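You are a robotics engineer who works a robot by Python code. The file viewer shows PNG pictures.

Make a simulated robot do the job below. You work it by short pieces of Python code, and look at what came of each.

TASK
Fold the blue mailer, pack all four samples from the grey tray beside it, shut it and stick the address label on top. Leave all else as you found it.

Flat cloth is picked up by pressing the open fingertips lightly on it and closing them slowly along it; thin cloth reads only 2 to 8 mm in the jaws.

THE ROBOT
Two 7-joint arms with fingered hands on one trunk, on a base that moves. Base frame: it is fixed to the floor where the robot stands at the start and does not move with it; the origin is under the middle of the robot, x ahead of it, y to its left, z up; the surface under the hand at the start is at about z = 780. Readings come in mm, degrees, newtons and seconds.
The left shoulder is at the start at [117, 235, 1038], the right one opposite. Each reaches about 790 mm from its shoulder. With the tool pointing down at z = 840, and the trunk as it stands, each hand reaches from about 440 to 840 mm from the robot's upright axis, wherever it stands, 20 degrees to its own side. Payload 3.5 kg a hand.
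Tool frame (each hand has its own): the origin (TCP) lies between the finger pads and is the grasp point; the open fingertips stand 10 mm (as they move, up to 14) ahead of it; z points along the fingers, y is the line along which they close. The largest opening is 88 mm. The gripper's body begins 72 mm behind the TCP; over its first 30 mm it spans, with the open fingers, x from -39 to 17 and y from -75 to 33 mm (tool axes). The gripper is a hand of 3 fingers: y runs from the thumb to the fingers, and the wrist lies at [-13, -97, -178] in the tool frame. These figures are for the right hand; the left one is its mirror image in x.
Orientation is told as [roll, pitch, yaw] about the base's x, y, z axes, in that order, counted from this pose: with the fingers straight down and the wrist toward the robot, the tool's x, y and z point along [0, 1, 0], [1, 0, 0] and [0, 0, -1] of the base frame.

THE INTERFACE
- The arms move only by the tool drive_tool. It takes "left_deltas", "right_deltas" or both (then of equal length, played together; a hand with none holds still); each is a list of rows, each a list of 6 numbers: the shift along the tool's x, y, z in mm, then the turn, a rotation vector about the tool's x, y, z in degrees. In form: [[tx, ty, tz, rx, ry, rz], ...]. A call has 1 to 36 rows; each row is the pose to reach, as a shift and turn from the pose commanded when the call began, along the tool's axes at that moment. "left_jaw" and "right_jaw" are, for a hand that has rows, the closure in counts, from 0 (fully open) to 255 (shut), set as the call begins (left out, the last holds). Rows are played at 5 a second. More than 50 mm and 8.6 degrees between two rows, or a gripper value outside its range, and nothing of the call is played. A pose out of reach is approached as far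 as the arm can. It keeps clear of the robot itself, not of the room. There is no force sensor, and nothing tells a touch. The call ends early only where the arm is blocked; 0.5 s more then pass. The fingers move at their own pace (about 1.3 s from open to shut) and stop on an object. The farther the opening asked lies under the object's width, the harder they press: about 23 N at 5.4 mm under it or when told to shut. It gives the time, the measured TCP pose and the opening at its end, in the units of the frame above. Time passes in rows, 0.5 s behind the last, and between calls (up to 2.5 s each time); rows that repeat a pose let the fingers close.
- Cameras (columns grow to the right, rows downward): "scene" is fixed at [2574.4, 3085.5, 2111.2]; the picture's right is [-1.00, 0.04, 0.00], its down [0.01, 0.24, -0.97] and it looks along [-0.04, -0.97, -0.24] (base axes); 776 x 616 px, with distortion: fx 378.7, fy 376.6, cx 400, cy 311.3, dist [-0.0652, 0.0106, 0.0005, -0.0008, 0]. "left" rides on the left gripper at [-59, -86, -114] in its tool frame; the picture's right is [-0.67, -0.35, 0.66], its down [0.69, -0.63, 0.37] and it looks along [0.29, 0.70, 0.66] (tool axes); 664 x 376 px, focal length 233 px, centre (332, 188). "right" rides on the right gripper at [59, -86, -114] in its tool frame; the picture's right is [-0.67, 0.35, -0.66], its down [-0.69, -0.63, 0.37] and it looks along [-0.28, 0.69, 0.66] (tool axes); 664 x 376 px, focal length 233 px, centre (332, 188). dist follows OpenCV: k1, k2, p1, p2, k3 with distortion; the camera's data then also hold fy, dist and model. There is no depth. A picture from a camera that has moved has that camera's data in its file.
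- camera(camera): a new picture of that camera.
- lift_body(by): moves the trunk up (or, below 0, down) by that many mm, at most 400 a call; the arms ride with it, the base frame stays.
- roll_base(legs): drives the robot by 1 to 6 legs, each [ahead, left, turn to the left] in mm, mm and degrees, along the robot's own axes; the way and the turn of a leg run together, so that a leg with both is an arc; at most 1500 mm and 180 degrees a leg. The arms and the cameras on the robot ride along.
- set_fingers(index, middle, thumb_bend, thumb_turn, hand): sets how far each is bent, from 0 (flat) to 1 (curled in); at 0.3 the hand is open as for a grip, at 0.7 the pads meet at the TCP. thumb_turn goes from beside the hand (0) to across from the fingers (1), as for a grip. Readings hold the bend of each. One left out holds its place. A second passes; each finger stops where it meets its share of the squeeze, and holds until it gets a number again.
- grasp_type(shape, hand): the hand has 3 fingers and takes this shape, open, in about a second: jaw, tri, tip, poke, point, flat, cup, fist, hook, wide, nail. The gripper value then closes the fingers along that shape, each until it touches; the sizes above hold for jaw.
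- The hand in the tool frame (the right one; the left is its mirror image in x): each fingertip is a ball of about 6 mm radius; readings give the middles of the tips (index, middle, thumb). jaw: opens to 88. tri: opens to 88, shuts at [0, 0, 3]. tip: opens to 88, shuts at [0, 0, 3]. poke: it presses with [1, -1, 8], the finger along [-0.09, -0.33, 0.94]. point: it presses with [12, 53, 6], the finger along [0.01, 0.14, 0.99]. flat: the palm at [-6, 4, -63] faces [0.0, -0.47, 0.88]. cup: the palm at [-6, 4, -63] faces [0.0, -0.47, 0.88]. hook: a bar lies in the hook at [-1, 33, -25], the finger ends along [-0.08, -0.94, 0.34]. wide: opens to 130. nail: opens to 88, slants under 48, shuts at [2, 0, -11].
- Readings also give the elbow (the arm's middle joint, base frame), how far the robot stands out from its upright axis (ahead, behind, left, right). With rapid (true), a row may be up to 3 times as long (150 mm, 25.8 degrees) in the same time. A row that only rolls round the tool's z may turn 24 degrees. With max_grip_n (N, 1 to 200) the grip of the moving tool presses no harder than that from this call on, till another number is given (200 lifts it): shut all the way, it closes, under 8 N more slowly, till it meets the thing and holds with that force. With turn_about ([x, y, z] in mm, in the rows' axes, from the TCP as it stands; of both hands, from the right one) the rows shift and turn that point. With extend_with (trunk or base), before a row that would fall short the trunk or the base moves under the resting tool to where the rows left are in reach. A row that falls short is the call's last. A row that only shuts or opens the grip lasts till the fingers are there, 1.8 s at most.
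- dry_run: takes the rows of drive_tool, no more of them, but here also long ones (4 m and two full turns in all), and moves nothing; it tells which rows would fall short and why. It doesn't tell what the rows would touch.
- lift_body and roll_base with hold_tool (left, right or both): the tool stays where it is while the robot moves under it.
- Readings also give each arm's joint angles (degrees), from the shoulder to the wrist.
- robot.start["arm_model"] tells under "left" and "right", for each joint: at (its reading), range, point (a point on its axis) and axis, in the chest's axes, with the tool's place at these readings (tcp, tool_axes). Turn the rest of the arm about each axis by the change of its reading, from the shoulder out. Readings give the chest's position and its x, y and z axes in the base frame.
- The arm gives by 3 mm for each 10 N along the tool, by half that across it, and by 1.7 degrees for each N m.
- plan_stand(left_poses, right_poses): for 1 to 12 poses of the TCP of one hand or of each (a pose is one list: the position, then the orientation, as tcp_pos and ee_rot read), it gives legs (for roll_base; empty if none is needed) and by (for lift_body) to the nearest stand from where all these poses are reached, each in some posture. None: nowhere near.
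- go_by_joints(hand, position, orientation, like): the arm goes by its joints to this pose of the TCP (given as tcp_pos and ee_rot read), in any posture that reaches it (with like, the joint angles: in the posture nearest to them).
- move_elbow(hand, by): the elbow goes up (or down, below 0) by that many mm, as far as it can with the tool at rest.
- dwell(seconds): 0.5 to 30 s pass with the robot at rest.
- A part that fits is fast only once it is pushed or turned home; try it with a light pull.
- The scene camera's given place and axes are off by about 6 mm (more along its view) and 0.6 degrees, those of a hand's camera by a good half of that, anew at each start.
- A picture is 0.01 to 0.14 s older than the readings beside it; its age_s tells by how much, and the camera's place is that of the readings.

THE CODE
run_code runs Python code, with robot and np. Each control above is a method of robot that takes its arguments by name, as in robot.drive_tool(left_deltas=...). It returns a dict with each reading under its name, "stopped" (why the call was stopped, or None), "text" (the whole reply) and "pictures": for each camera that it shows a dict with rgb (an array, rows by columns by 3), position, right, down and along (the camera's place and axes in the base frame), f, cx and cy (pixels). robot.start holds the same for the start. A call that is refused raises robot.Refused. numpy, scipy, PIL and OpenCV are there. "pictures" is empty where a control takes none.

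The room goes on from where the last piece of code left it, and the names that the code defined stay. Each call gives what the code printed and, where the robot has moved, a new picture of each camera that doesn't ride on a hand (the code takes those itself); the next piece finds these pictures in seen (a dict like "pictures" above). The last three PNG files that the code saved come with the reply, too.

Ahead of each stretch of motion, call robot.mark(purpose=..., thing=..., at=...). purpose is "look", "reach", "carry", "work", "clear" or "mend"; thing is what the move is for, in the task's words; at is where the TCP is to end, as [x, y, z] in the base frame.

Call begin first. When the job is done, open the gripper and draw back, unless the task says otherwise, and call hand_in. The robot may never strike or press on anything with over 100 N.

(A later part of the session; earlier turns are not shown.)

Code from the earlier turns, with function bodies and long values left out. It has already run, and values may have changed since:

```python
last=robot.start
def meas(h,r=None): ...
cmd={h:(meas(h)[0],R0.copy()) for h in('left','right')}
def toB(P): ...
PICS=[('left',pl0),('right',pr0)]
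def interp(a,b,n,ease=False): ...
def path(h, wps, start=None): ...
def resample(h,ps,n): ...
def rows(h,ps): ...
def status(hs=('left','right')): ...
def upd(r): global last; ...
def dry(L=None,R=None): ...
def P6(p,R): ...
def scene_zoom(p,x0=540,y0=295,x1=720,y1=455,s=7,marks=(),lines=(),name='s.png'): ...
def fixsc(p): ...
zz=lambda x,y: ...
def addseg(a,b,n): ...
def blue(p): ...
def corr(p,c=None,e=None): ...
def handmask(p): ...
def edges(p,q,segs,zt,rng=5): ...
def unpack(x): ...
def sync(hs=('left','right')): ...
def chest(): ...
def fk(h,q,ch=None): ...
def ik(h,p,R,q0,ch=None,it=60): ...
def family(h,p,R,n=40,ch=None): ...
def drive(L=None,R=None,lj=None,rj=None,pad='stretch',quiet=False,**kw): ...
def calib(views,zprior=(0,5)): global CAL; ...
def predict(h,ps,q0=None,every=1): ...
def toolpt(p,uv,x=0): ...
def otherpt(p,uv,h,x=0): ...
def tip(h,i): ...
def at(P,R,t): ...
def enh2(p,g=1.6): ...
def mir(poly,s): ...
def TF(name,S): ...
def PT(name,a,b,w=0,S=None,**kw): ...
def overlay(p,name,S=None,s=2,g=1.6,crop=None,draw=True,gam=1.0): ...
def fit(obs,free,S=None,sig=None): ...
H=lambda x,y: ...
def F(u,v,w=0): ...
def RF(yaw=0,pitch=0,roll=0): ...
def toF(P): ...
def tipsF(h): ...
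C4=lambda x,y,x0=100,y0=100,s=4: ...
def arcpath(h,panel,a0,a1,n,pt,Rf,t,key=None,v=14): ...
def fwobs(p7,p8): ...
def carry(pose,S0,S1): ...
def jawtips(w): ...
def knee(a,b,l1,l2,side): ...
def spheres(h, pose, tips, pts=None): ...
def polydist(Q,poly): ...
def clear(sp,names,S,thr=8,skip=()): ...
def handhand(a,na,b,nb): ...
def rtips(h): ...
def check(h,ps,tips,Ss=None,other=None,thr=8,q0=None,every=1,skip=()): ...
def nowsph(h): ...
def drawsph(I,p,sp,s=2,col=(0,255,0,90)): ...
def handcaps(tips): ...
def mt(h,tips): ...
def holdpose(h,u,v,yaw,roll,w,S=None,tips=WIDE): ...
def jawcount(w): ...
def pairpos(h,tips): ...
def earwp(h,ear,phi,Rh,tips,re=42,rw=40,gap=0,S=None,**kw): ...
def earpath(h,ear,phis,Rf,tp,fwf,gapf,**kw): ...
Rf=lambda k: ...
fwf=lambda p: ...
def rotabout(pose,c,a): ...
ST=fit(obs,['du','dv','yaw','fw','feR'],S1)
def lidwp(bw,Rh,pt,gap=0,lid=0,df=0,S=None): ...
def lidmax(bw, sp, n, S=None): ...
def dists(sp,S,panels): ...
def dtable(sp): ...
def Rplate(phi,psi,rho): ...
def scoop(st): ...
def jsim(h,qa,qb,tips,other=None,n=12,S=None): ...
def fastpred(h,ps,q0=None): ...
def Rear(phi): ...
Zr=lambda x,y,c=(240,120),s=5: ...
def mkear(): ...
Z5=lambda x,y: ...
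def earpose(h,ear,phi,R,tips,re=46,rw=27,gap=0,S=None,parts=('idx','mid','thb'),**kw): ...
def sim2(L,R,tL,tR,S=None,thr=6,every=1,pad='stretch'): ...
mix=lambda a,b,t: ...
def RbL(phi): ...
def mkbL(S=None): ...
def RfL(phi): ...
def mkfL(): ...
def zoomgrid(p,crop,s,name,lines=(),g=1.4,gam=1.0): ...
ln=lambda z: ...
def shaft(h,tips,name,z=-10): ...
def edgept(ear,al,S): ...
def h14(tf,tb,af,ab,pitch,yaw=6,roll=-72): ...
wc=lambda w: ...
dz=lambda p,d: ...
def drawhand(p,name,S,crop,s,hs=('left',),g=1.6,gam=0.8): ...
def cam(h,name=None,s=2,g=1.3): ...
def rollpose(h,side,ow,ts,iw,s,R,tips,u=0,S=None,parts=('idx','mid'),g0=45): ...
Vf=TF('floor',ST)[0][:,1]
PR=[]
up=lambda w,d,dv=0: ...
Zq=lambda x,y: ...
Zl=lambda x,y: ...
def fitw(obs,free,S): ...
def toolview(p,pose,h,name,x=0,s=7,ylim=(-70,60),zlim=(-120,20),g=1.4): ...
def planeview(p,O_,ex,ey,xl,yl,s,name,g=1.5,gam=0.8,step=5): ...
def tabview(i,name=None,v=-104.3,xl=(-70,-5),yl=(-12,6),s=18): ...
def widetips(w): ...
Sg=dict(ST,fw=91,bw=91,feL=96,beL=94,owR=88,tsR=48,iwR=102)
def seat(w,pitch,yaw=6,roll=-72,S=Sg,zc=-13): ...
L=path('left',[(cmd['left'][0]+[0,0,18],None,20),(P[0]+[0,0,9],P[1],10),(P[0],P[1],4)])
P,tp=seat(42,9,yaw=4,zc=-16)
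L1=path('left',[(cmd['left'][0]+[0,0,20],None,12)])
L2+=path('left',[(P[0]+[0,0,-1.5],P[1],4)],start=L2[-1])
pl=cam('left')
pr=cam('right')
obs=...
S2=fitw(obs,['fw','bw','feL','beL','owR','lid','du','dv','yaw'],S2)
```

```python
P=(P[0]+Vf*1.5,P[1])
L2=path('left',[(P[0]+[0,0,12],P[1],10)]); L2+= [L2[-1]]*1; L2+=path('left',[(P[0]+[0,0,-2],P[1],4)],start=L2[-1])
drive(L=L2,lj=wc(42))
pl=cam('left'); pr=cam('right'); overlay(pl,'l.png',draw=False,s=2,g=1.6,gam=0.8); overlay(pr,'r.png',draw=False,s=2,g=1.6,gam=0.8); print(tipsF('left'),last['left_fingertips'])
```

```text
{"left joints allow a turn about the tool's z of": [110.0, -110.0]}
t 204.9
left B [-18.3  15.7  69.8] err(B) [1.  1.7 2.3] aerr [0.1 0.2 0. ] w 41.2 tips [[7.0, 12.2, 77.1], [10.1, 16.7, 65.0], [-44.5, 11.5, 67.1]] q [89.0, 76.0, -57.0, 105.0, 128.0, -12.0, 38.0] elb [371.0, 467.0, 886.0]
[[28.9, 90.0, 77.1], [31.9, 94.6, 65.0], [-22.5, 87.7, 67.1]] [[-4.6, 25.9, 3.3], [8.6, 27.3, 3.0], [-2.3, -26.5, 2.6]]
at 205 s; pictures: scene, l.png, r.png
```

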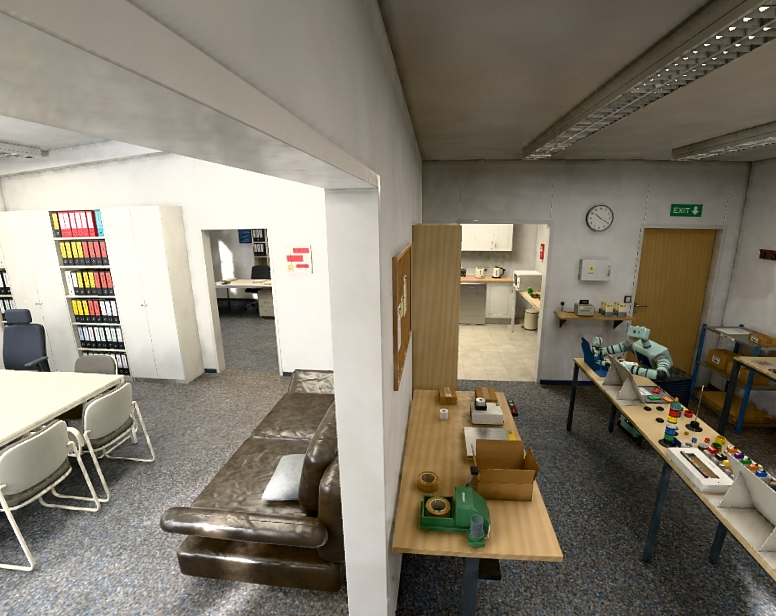

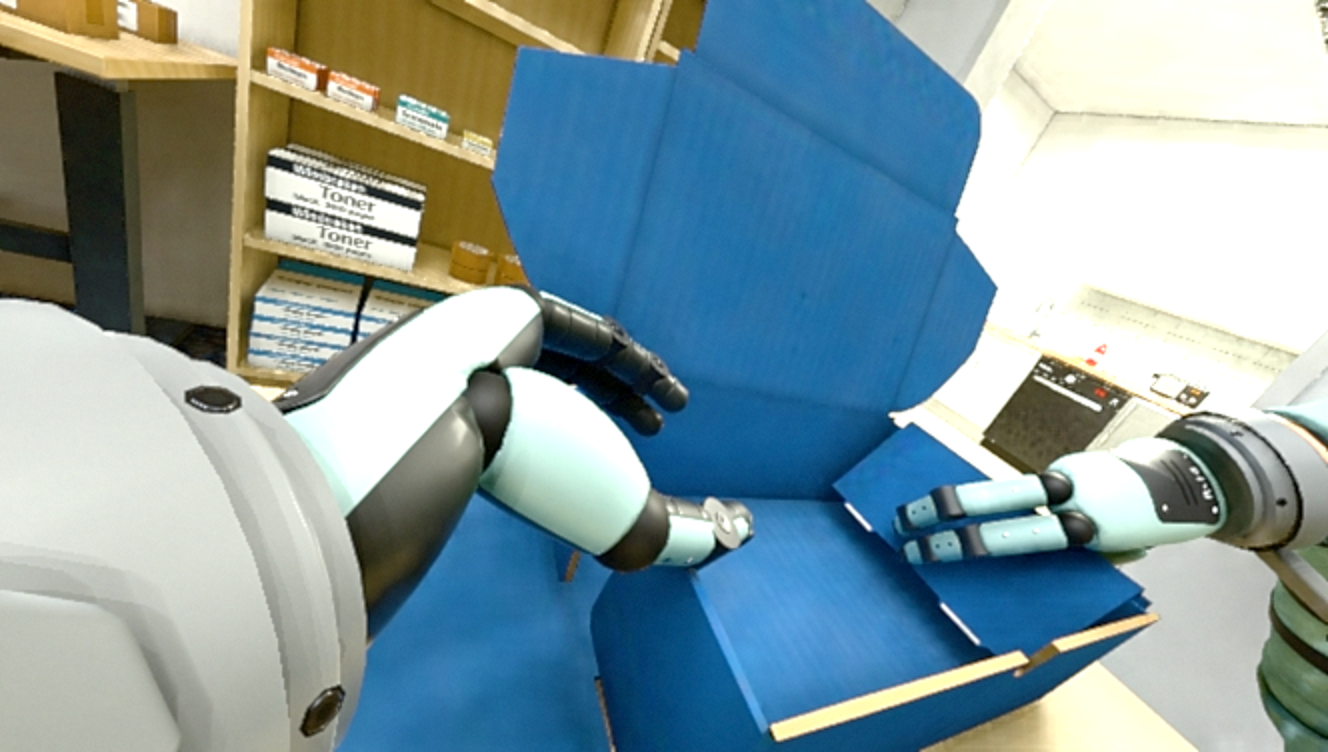

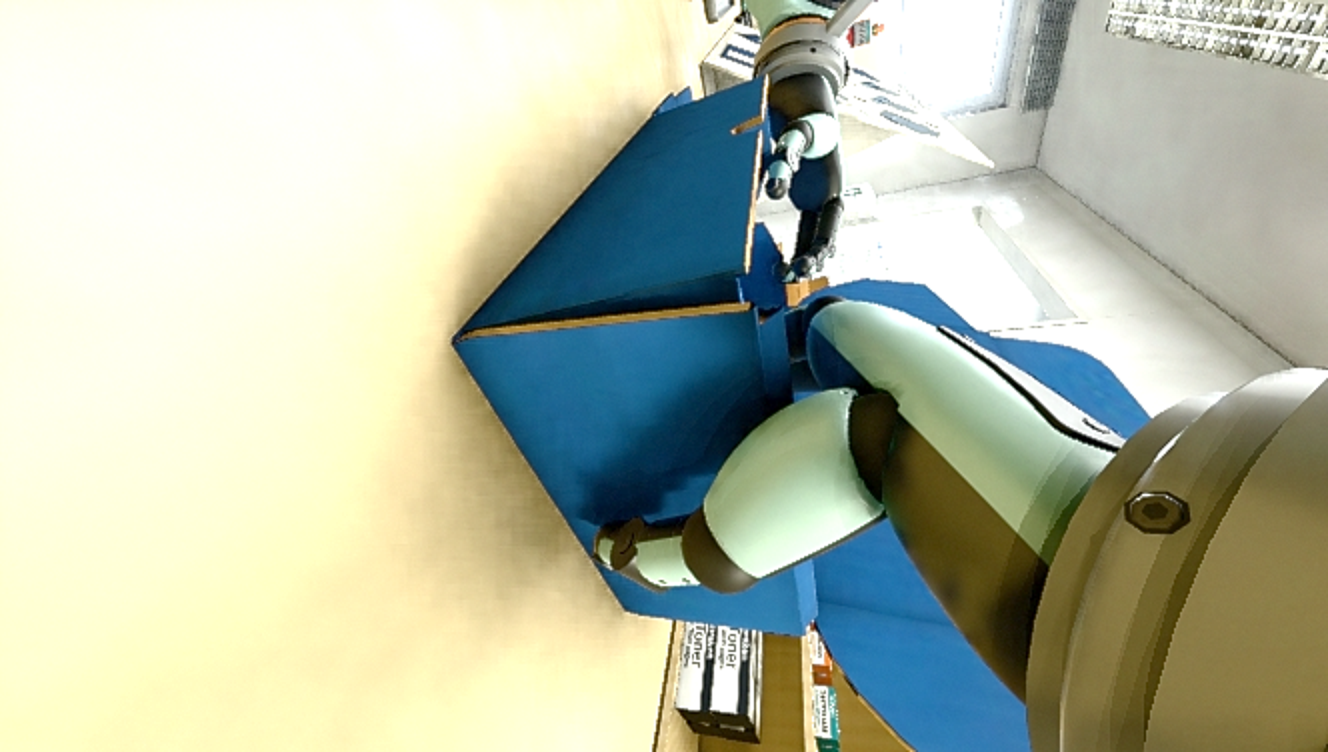

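```python
L=path('left',[(cmd['left'][0]+[0,0,-3]-Uf*1.5,None,0.9)])
drive(L=L,lj=wc(21),max_grip_n=7)
pl=cam('left'); pr=cam('right'); overlay(pl,'l.png',draw=False,s=2,g=1.6,gam=0.8); overlay(pr,'r.png',draw=False,s=2,g=1.6,gam=0.8); print(tipsF('left'),last['left_fingertips'])
```

```text
Traceback (most recent call last):
  File "code152", line 1, in <module>
    L=path('left',[(cmd['left'][0]+[0,0,-3]-Uf*1.5,None,0.9)])
                                            ^^
NameError: name 'Uf' is not defined
at 205 s; pictures: none, as the robot has not moved
```

```python
def axes(S=None):
    R,t=TF('floor',S or ST); return R[:,0],R[:,1]
Uf,Vf=axes()
L=path('left',[(cmd['left'][0]+[0,0,-3]-Uf*1.5,None,0.9)])
drive(L=L,lj=wc(21),max_grip_n=7)
pl=cam('left'); pr=cam('right'); overlay(pl,'l.png',draw=False,s=2,g=1.6,gam=0.8); overlay(pr,'r.png',draw=False,s=2,g=1.6,gam=0.8); print(tipsF('left'),last['left_fingertips'])
```

```text
{"left joints allow a turn about the tool's z of": [110.0, -110.0]}
t 206.2
left B [-18.9  13.9  65.8] err(B) [ 1.8 -0.2  1.3] aerr [ 0.1 -0.2 -0.1] w 20.4 tips [[-8.3, 10.6, 71.6], [-2.3, 14.7, 59.7], [-29.8, 11.7, 64.7]] q [89.0, 76.0, -57.0, 105.0, 128.0, -12.0, 37.0] elb [376.0, 466.0, 883.0]
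[[13.7, 87.9, 71.6], [19.6, 92.3, 59.7], [-7.8, 88.4, 64.7]] [[-5.0, 11.3, 2.3], [8.3, 15.5, 2.5], [-1.2, -11.0, 1.5]]
at 206 s; pictures: scene, l.png, r.png
```

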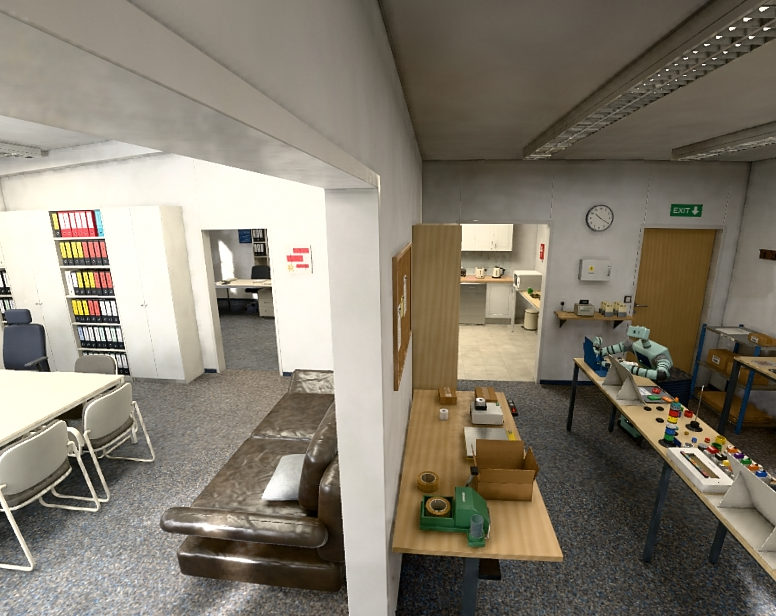

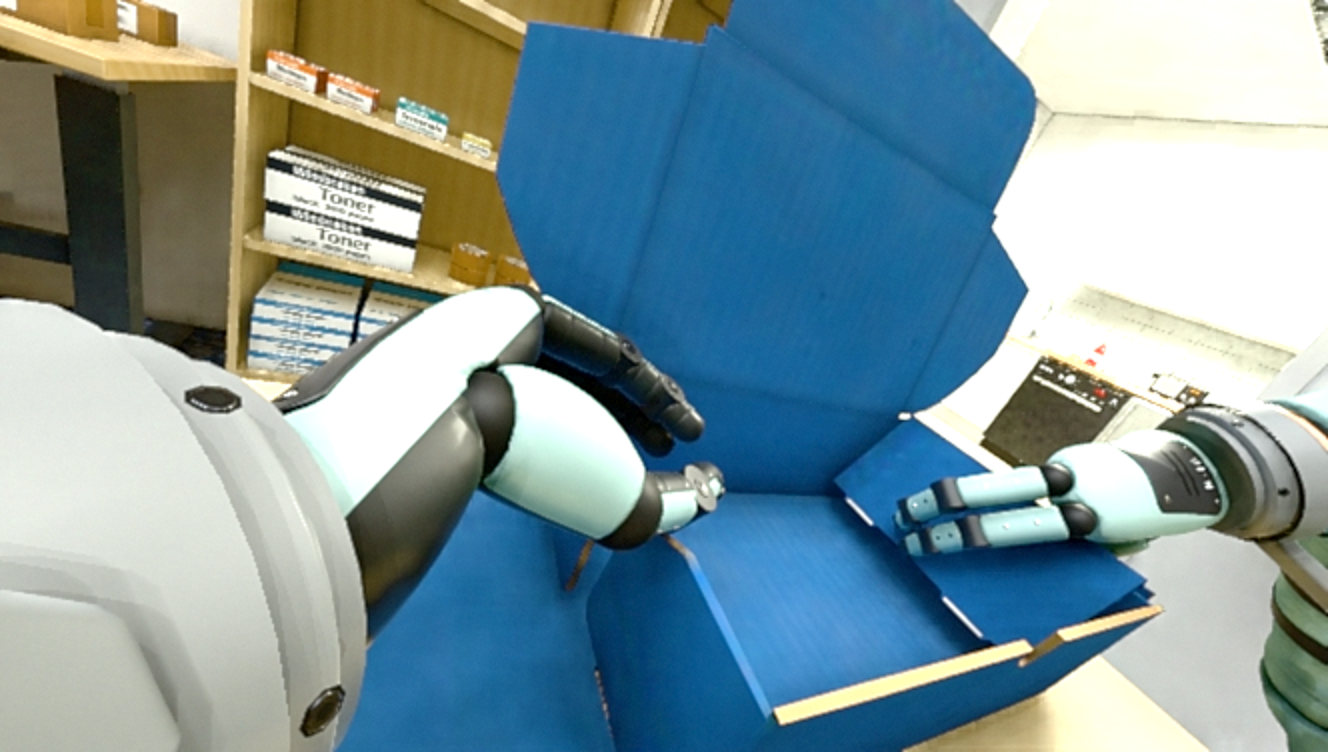

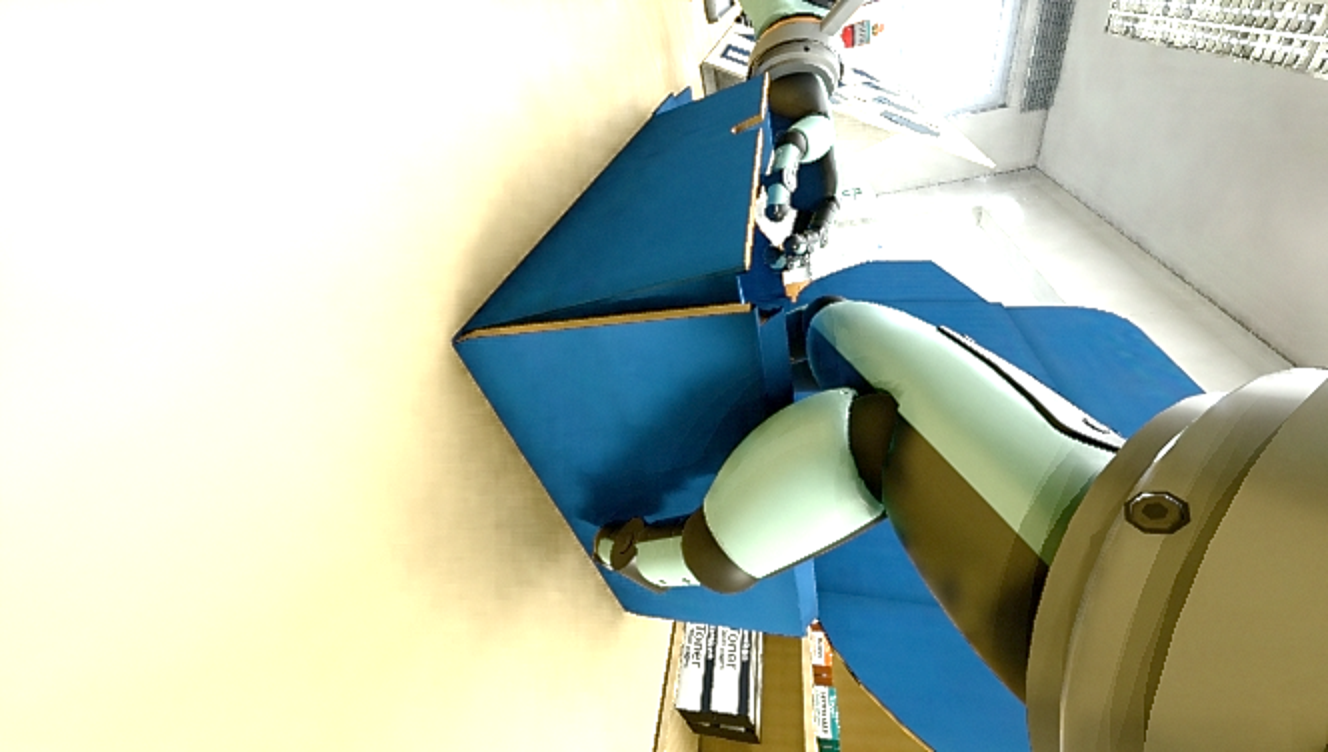

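```python
p0,R0_=cmd['left']; Rn=RF(4,13.5,-72)
piv=p0+R0_@np.array([8.3,21,-12]); pn=piv+Rn@R0_.T@(p0-piv)+[0,0,-3]
L=path('left',[(pn,Rn,2.5)])
check('left',L+[(pn+[0,0,-4],Rn)],widetips(15),Sg,thr=-20)
drive(L=L)
print(tipsF('left'),last['left_fingertips'])
L=path('left',[(pn+[0,0,-4]+Uf*1.0,None,4)]); L+=[L[-1]]
drive(L=L,lj=wc(10),max_grip_n=7)
pl=cam('left'); pr=cam('right'); overlay(pl,'l.png',draw=False,s=2,g=1.6,gam=0.8); overlay(pr,'r.png',draw=False,s=2,g=1.6,gam=0.8); print(tipsF('left'),last['left_fingertips'])
```

```text
0 [85, 74, -53, 104, 128, -12, 33]  ez 867 {} 
1 [82, 73, -50, 104, 127, -11, 30]  ez 856 {} 
2 [81, 73, -50, 104, 127, -11, 29]  ez 852 {} 
{"left joints allow a turn about the tool's z of": [100.0, -120.0]}
t 207.2
left B [-18.3  14.3  64. ] err(B) [2.5 0.2 4.1] aerr [ 0.4 -0.4  0.1] w 19.7 tips [[-3.4, 10.3, 72.1], [0.1, 15.0, 58.0], [-31.1, 10.3, 63.6]] q [84.0, 74.0, -51.0, 105.0, 126.0, -11.0, 31.0] elb [370.0, 463.0, 867.0]
[[18.6, 87.8, 72.1], [22.0, 92.6, 58.0], [-9.1, 87.0, 63.6]] [[-5.6, 16.2, 3.0], [9.7, 16.4, 3.3], [-3.7, -12.7, 2.4]]
{"left joints allow a turn about the tool's z of": [100.0, -120.0]}
t 208.4
left B [-17.6  15.9  59. ] err(B) [2.2 1.9 3.1] aerr [ 0.4 -0.7 -0.2] w 10.6 tips [[-11.1, 13.3, 64.0], [-3.5, 16.3, 54.5], [-21.4, 15.4, 59.4]] q [82.0, 73.0, -50.0, 105.0, 126.0, -11.0, 30.0] elb [368.0, 468.0, 857.0]
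[[10.8, 90.6, 64.0], [18.3, 93.8, 54.5], [0.5, 92.4, 59.4]] [[-4.0, 7.4, 1.6], [7.4, 12.5, 2.6], [-1.4, -3.6, -0.1]]
at 208 s; pictures: scene, l.png, r.png
```

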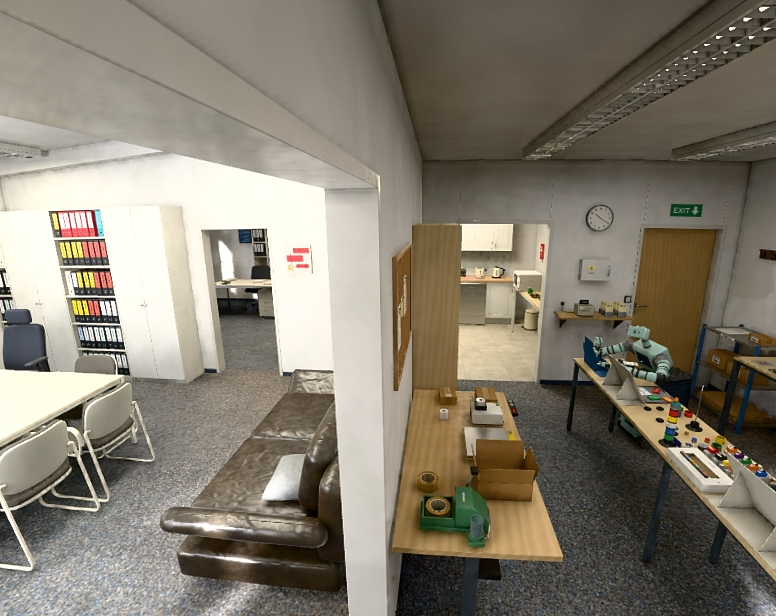

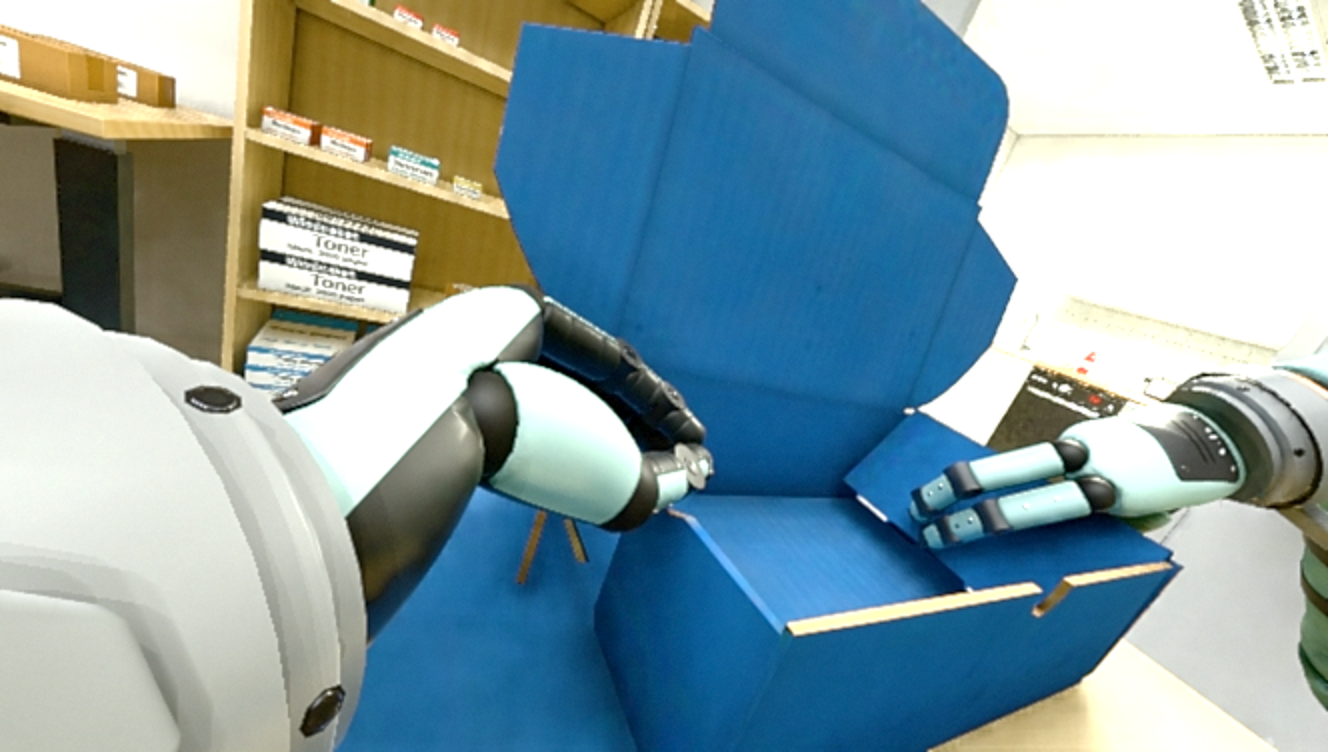

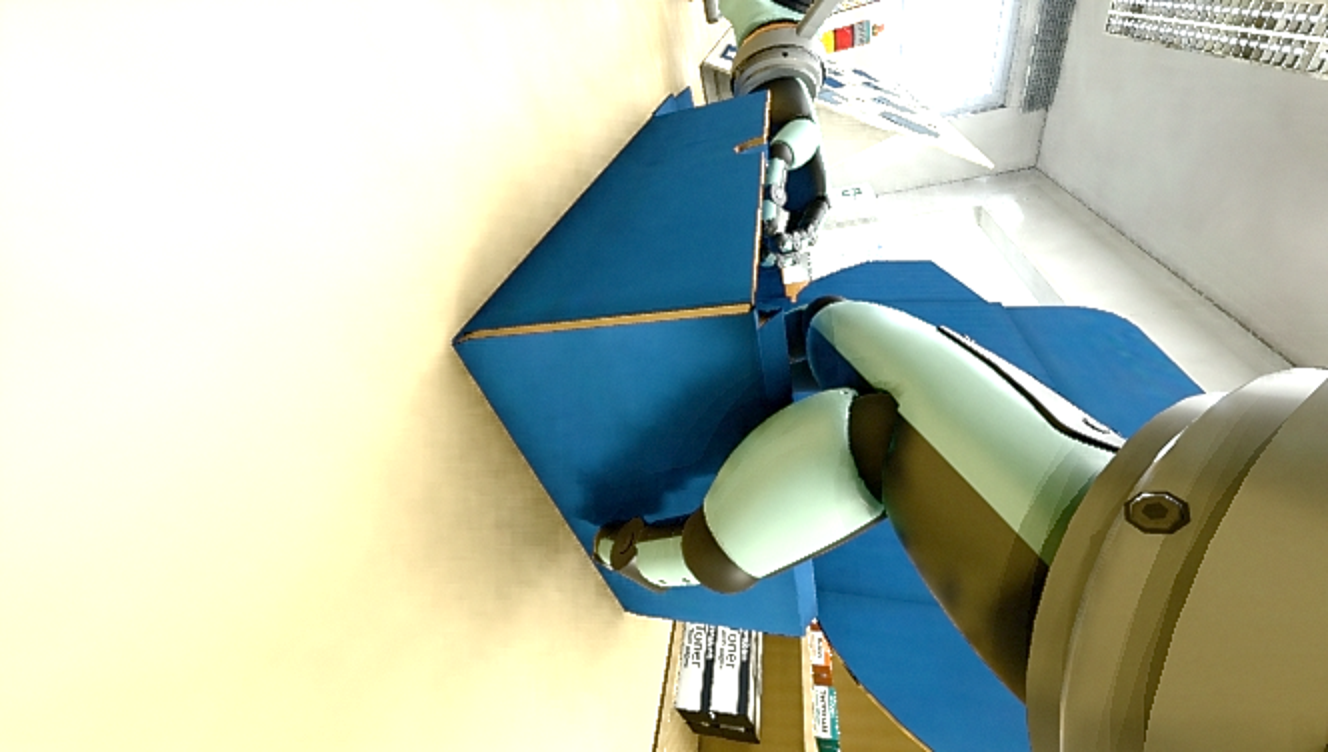

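```python
S3=dict(ST,fw=91,bw=90.5,feL=95,beL=70,owR=89,tsR=48,iwR=102,lid=-8)
obs=[(pl,H(789,628),'fw',(-134,109,-1)),(pl,H(1172,567),'fw',(-134,-109,-1)),(pl,H(521,582),'beL',(70,169,-1)),(pl,H(1037,613),'fw',(-123,0,-1)),
(pr,H(455,342),'floor',(-67,-112,-2)),(pr,H(768,92),'fw',(-134,109,-1)),(pr,H(750,310),'owR',(-67,-179,-1)),(pr,H(800,636),'owR',(67,-179,-2)),(pr,H(625,612),'floor',(67,-112,-2)),(pl,H(521,25),'dfL',(236,160,0)),(pl,H(1017,282),'dfR',(236,-160,0))]
S3=fitw(obs,['fw','bw','beL','owR','lid','du','dv','yaw'],S3)
print(toF(cmd['right'][0]),toF(meas('right')[0]),tipsF('right'))
for k in ('PR','SR'): print(k, k in globals())
print([ (toF(p[0]).tolist()) for p in PR])
```

```text
{'fw': 90.6, 'bw': 89.0, 'beL': 67.4, 'owR': 87.7, 'lid': -5.5, 'du': -25.3, 'dv': -77.5, 'yaw': -0.9} res [-0.3  1.  -0.1  1.4  0.   0.  -1.6  1.6 -0.5  0.1  0.8  2.3 -2.4  1.3
  0.2 -1.7  0.1 -1.3  2.1  0.5 -0.4 -0.3]
[  3.2 -97.4  27. ] [  2.2 -97.1  27. ] [[-0.2, -71.1, 26.8], [11.0, -73.9, 32.9], [3.3, -122.9, 20.0]]
PR True
SR True
[[-16.8, -250.9, -43.3], [-14.5, -253.8, -12.6], [-10.8, -248.1, 21.0], [-5.8, -218.7, 66.1], [-0.4, -177.5, 89.0], [-0.5, -141.3, 93.8], [-1.0, -112.3, 90.4], [-1.2, -103.0, 79.4], [-1.3, -99.5, 69.1], [-1.3, -98.4, 59.8], [-1.3, -99.5, 51.9], [-1.2, -102.5, 44.3], [-1.2, -105.8, 39.2], [-1.1, -109.9, 36.4]]
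at 208 s; pictures: none, as the robot has not moved
```

```python
robot.mark(purpose='work',thing='blue mailer: roll right inner wall in and latch its tabs',at=F(-1,-108,18).round().tolist())
Rr=path('right',[(F(0,-104,25),RF(90,7,-30),3.5)])
drive(R=Rr,rj=jawcount(23),max_grip_n=7)
print(tipsF('right'))
pl=cam('left'); pr=cam('right'); overlay(pl,'l.png',draw=False,s=6,g=1.8,gam=0.8,crop=(400,180,620,330)); overlay(pr,'r.png',draw=False,s=2,g=1.6,gam=0.8)
```

```text
{"right joints allow a turn about the tool's z of": [150.0, -240.0]}
t 209.6
right B [ -28.9 -181.3   23.5] err(B) [-1.2 -0.4 -1.5] aerr [ 0.2 -0.2 -0.2] w 28.9 tips [[-31.9, -161.1, 22.6], [-19.2, -163.1, 28.9], [-28.8, -198.5, 20.8]] q [75.0, 47.0, -13.0, 115.0, 95.0, -98.0, -0.0] elb [404.0, -386.0, 765.0]
[[-4.8, -84.4, 22.6], [8.0, -86.0, 28.9], [-0.5, -121.7, 20.8]]
at 210 s; pictures: scene, l.png, r.png
```

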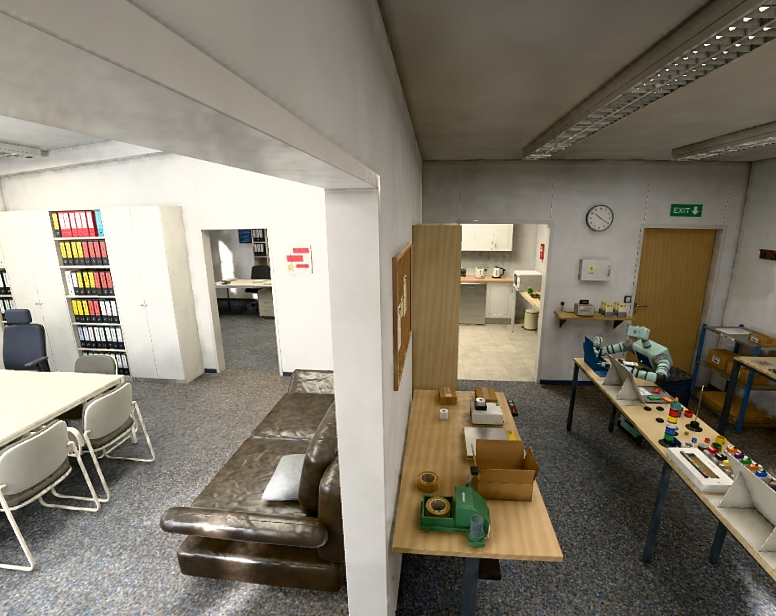

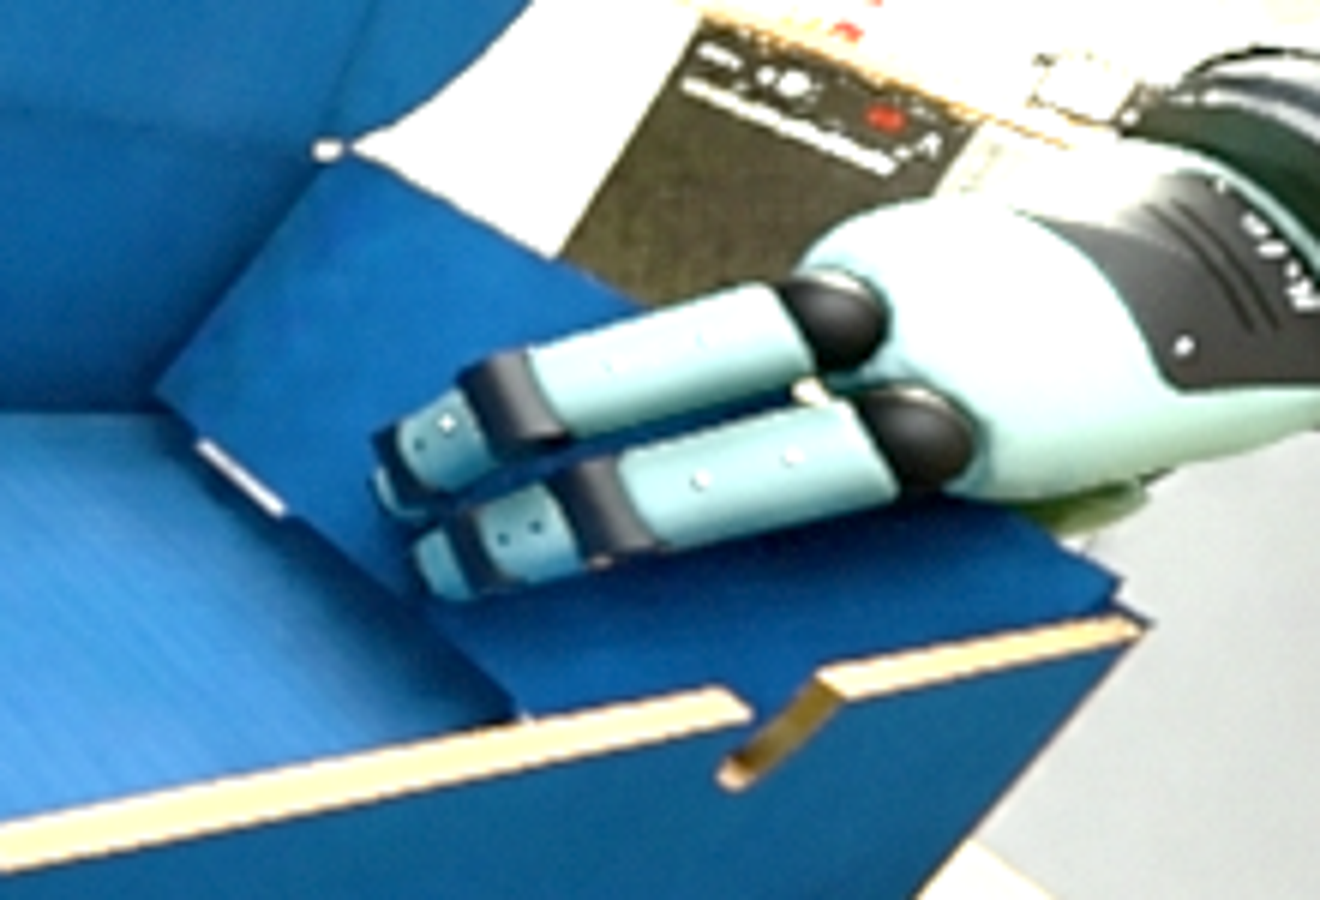

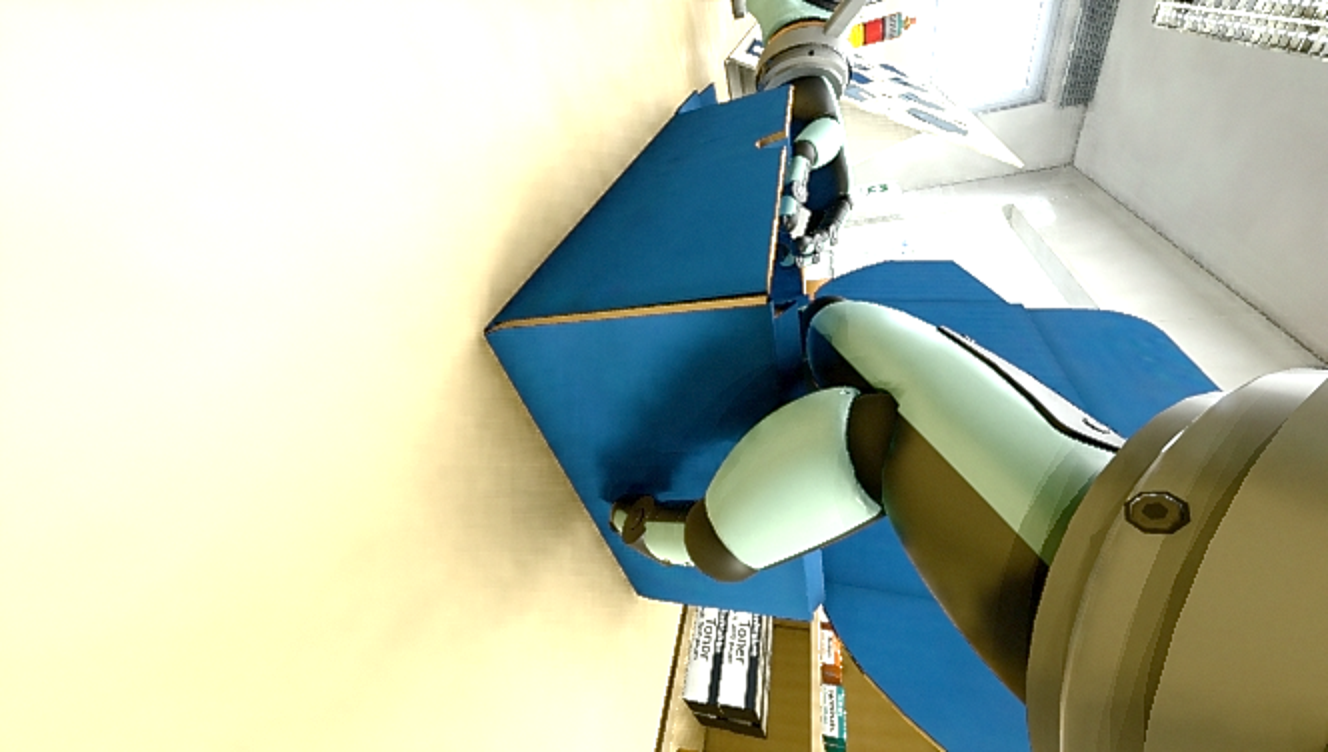

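```python
Rr=path('right',[(F(-1,-108,21),RF(90,5,-30),2)]); Rr+=[Rr[-1]]*2
drive(R=Rr,rj=255,max_grip_n=12)
print(tipsF('right'))
pl=cam('left'); pr=cam('right'); overlay(pl,'l.png',draw=False,s=6,g=1.8,gam=0.8,crop=(400,180,620,330)); overlay(pr,'r.png',draw=False,s=2,g=1.6,gam=0.8)
overlay(pr,'r2.png',draw=False,s=10,g=2.2,gam=0.8,crop=(360,120,440,200))
```

```text
{"right joints allow a turn about the tool's z of": [150.0, -240.0]}
t 211.6
right B [ -28.8 -186.2   20.4] err(B) [ 0.  -1.4 -0.6] aerr [ 0.   0.1 -0.1] w 14.8 tips [[-30.6, -177.2, 17.5], [-20.4, -176.3, 24.6], [-29.1, -194.1, 18.9]] q [75.0, 48.0, -14.0, 115.0, 95.0, -99.0, 0.0] elb [406.0, -387.0, 769.0]
[[-3.1, -100.4, 17.5], [7.1, -99.2, 24.6], [-1.1, -117.3, 18.9]]
at 212 s; pictures: scene, l.png, r.png, r2.png
```

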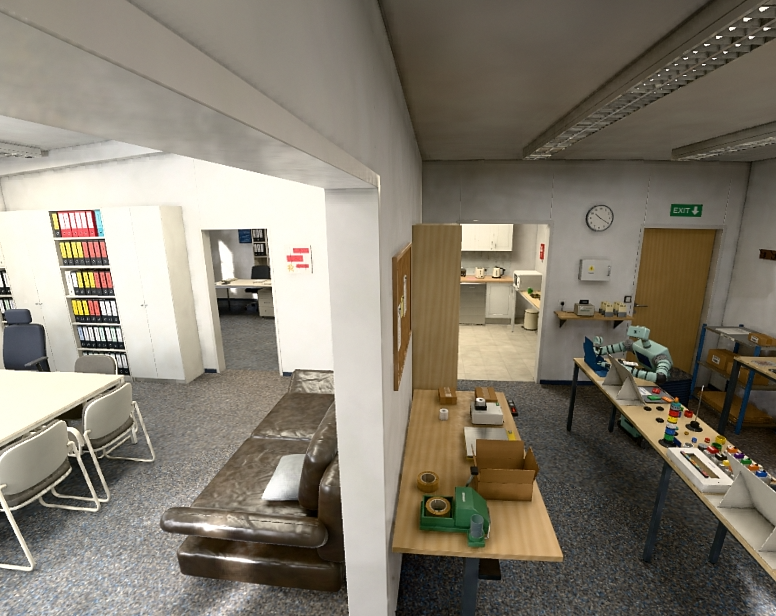

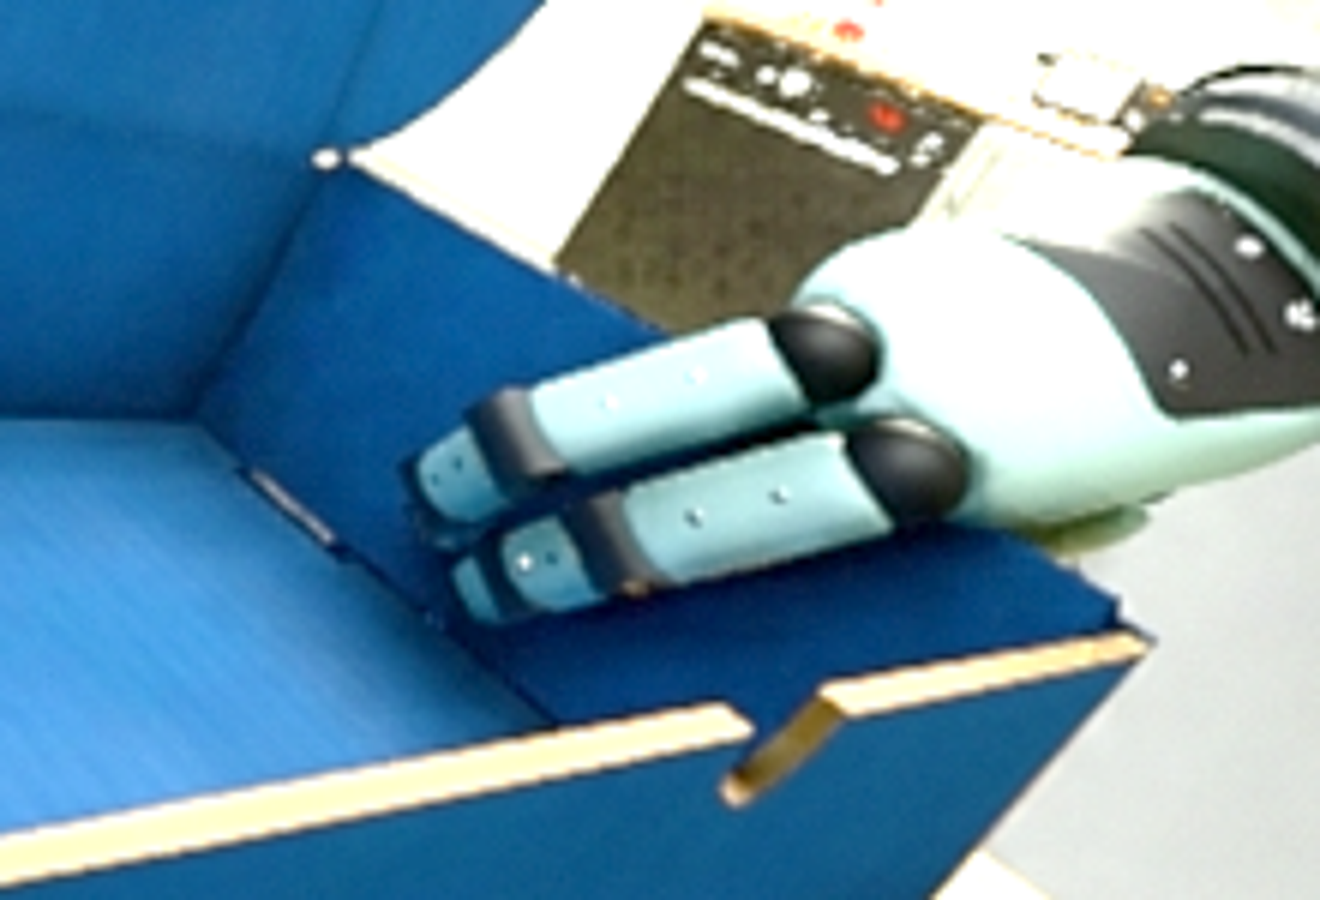

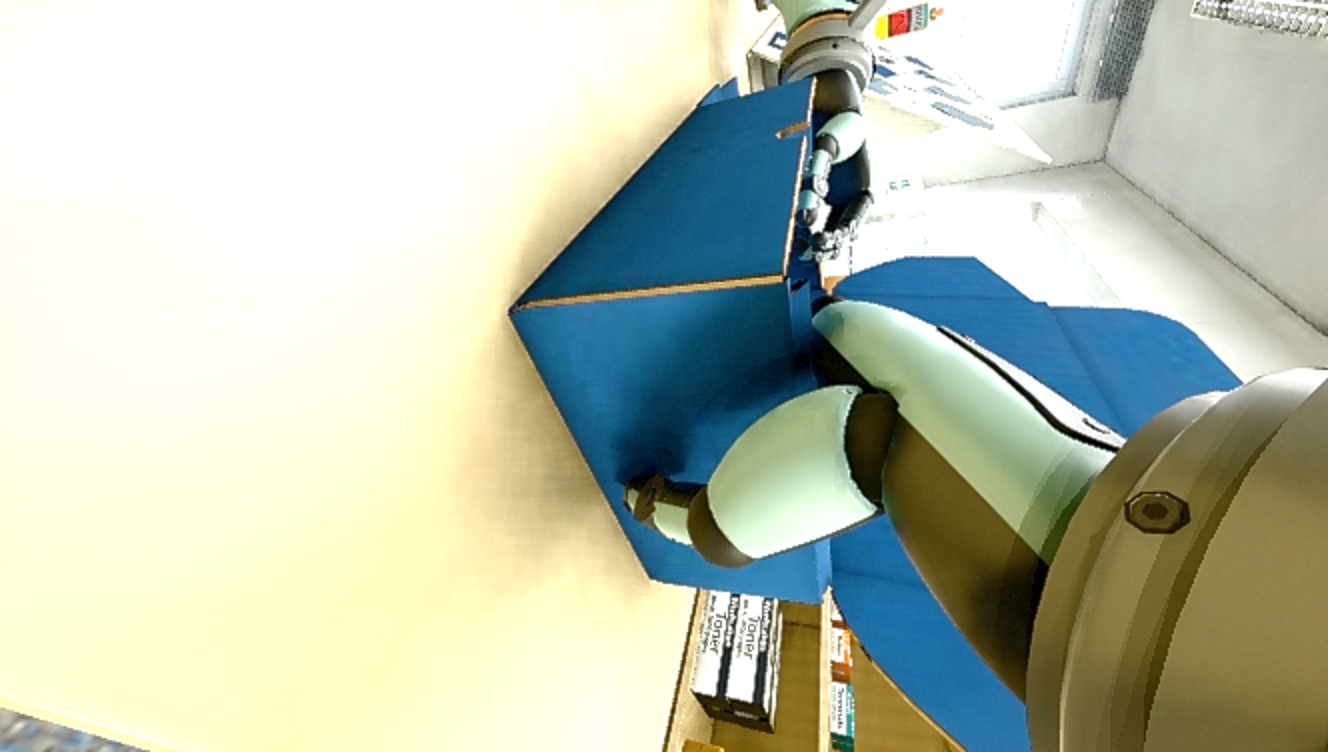

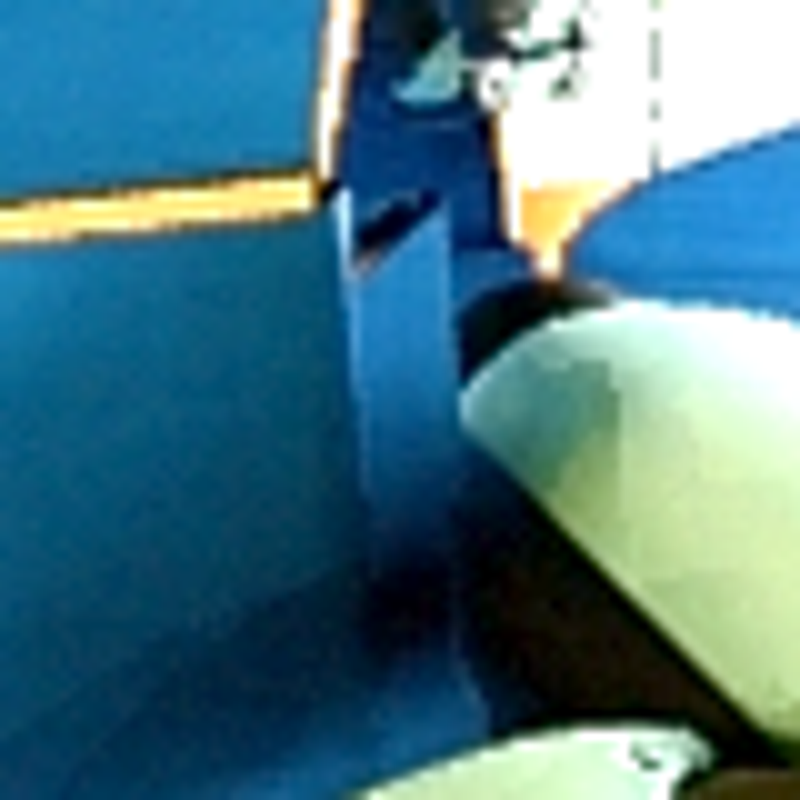

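```python
i0=len(PICS)-2
Rr=path('right',[(F(-1,-108,6),RF(90,7,-32),3)])
drive(R=Rr)
print(tipsF('right'))
pl=cam('left'); pr=cam('right'); overlay(pl,'l.png',draw=False,s=6,g=1.8,gam=0.8,crop=(400,180,620,330)); overlay(pr,'r.png',draw=False,s=2,g=1.6,gam=0.8)
overlay(pr,'r2.png',draw=False,s=10,g=2.2,gam=0.8,crop=(370,110,450,190))
```

```text
{"right joints allow a turn about the tool's z of": [140.0, -240.0]}
t 212.9
right B [ -30.1 -185.8   15.8] err(B) [-1.3 -1.   9.8] aerr [ 0.2  1.2 -0.5] w 13.0 tips [[-33.1, -177.7, 13.7], [-20.4, -177.6, 21.3], [-27.3, -196.2, 14.5]] q [73.0, 47.0, -13.0, 116.0, 93.0, -97.0, -1.0] elb [399.0, -392.0, 758.0]
[[-5.5, -101.0, 13.7], [7.2, -100.5, 21.3], [0.9, -119.3, 14.5]]
at 213 s; pictures: scene, l.png, r.png, r2.png
```

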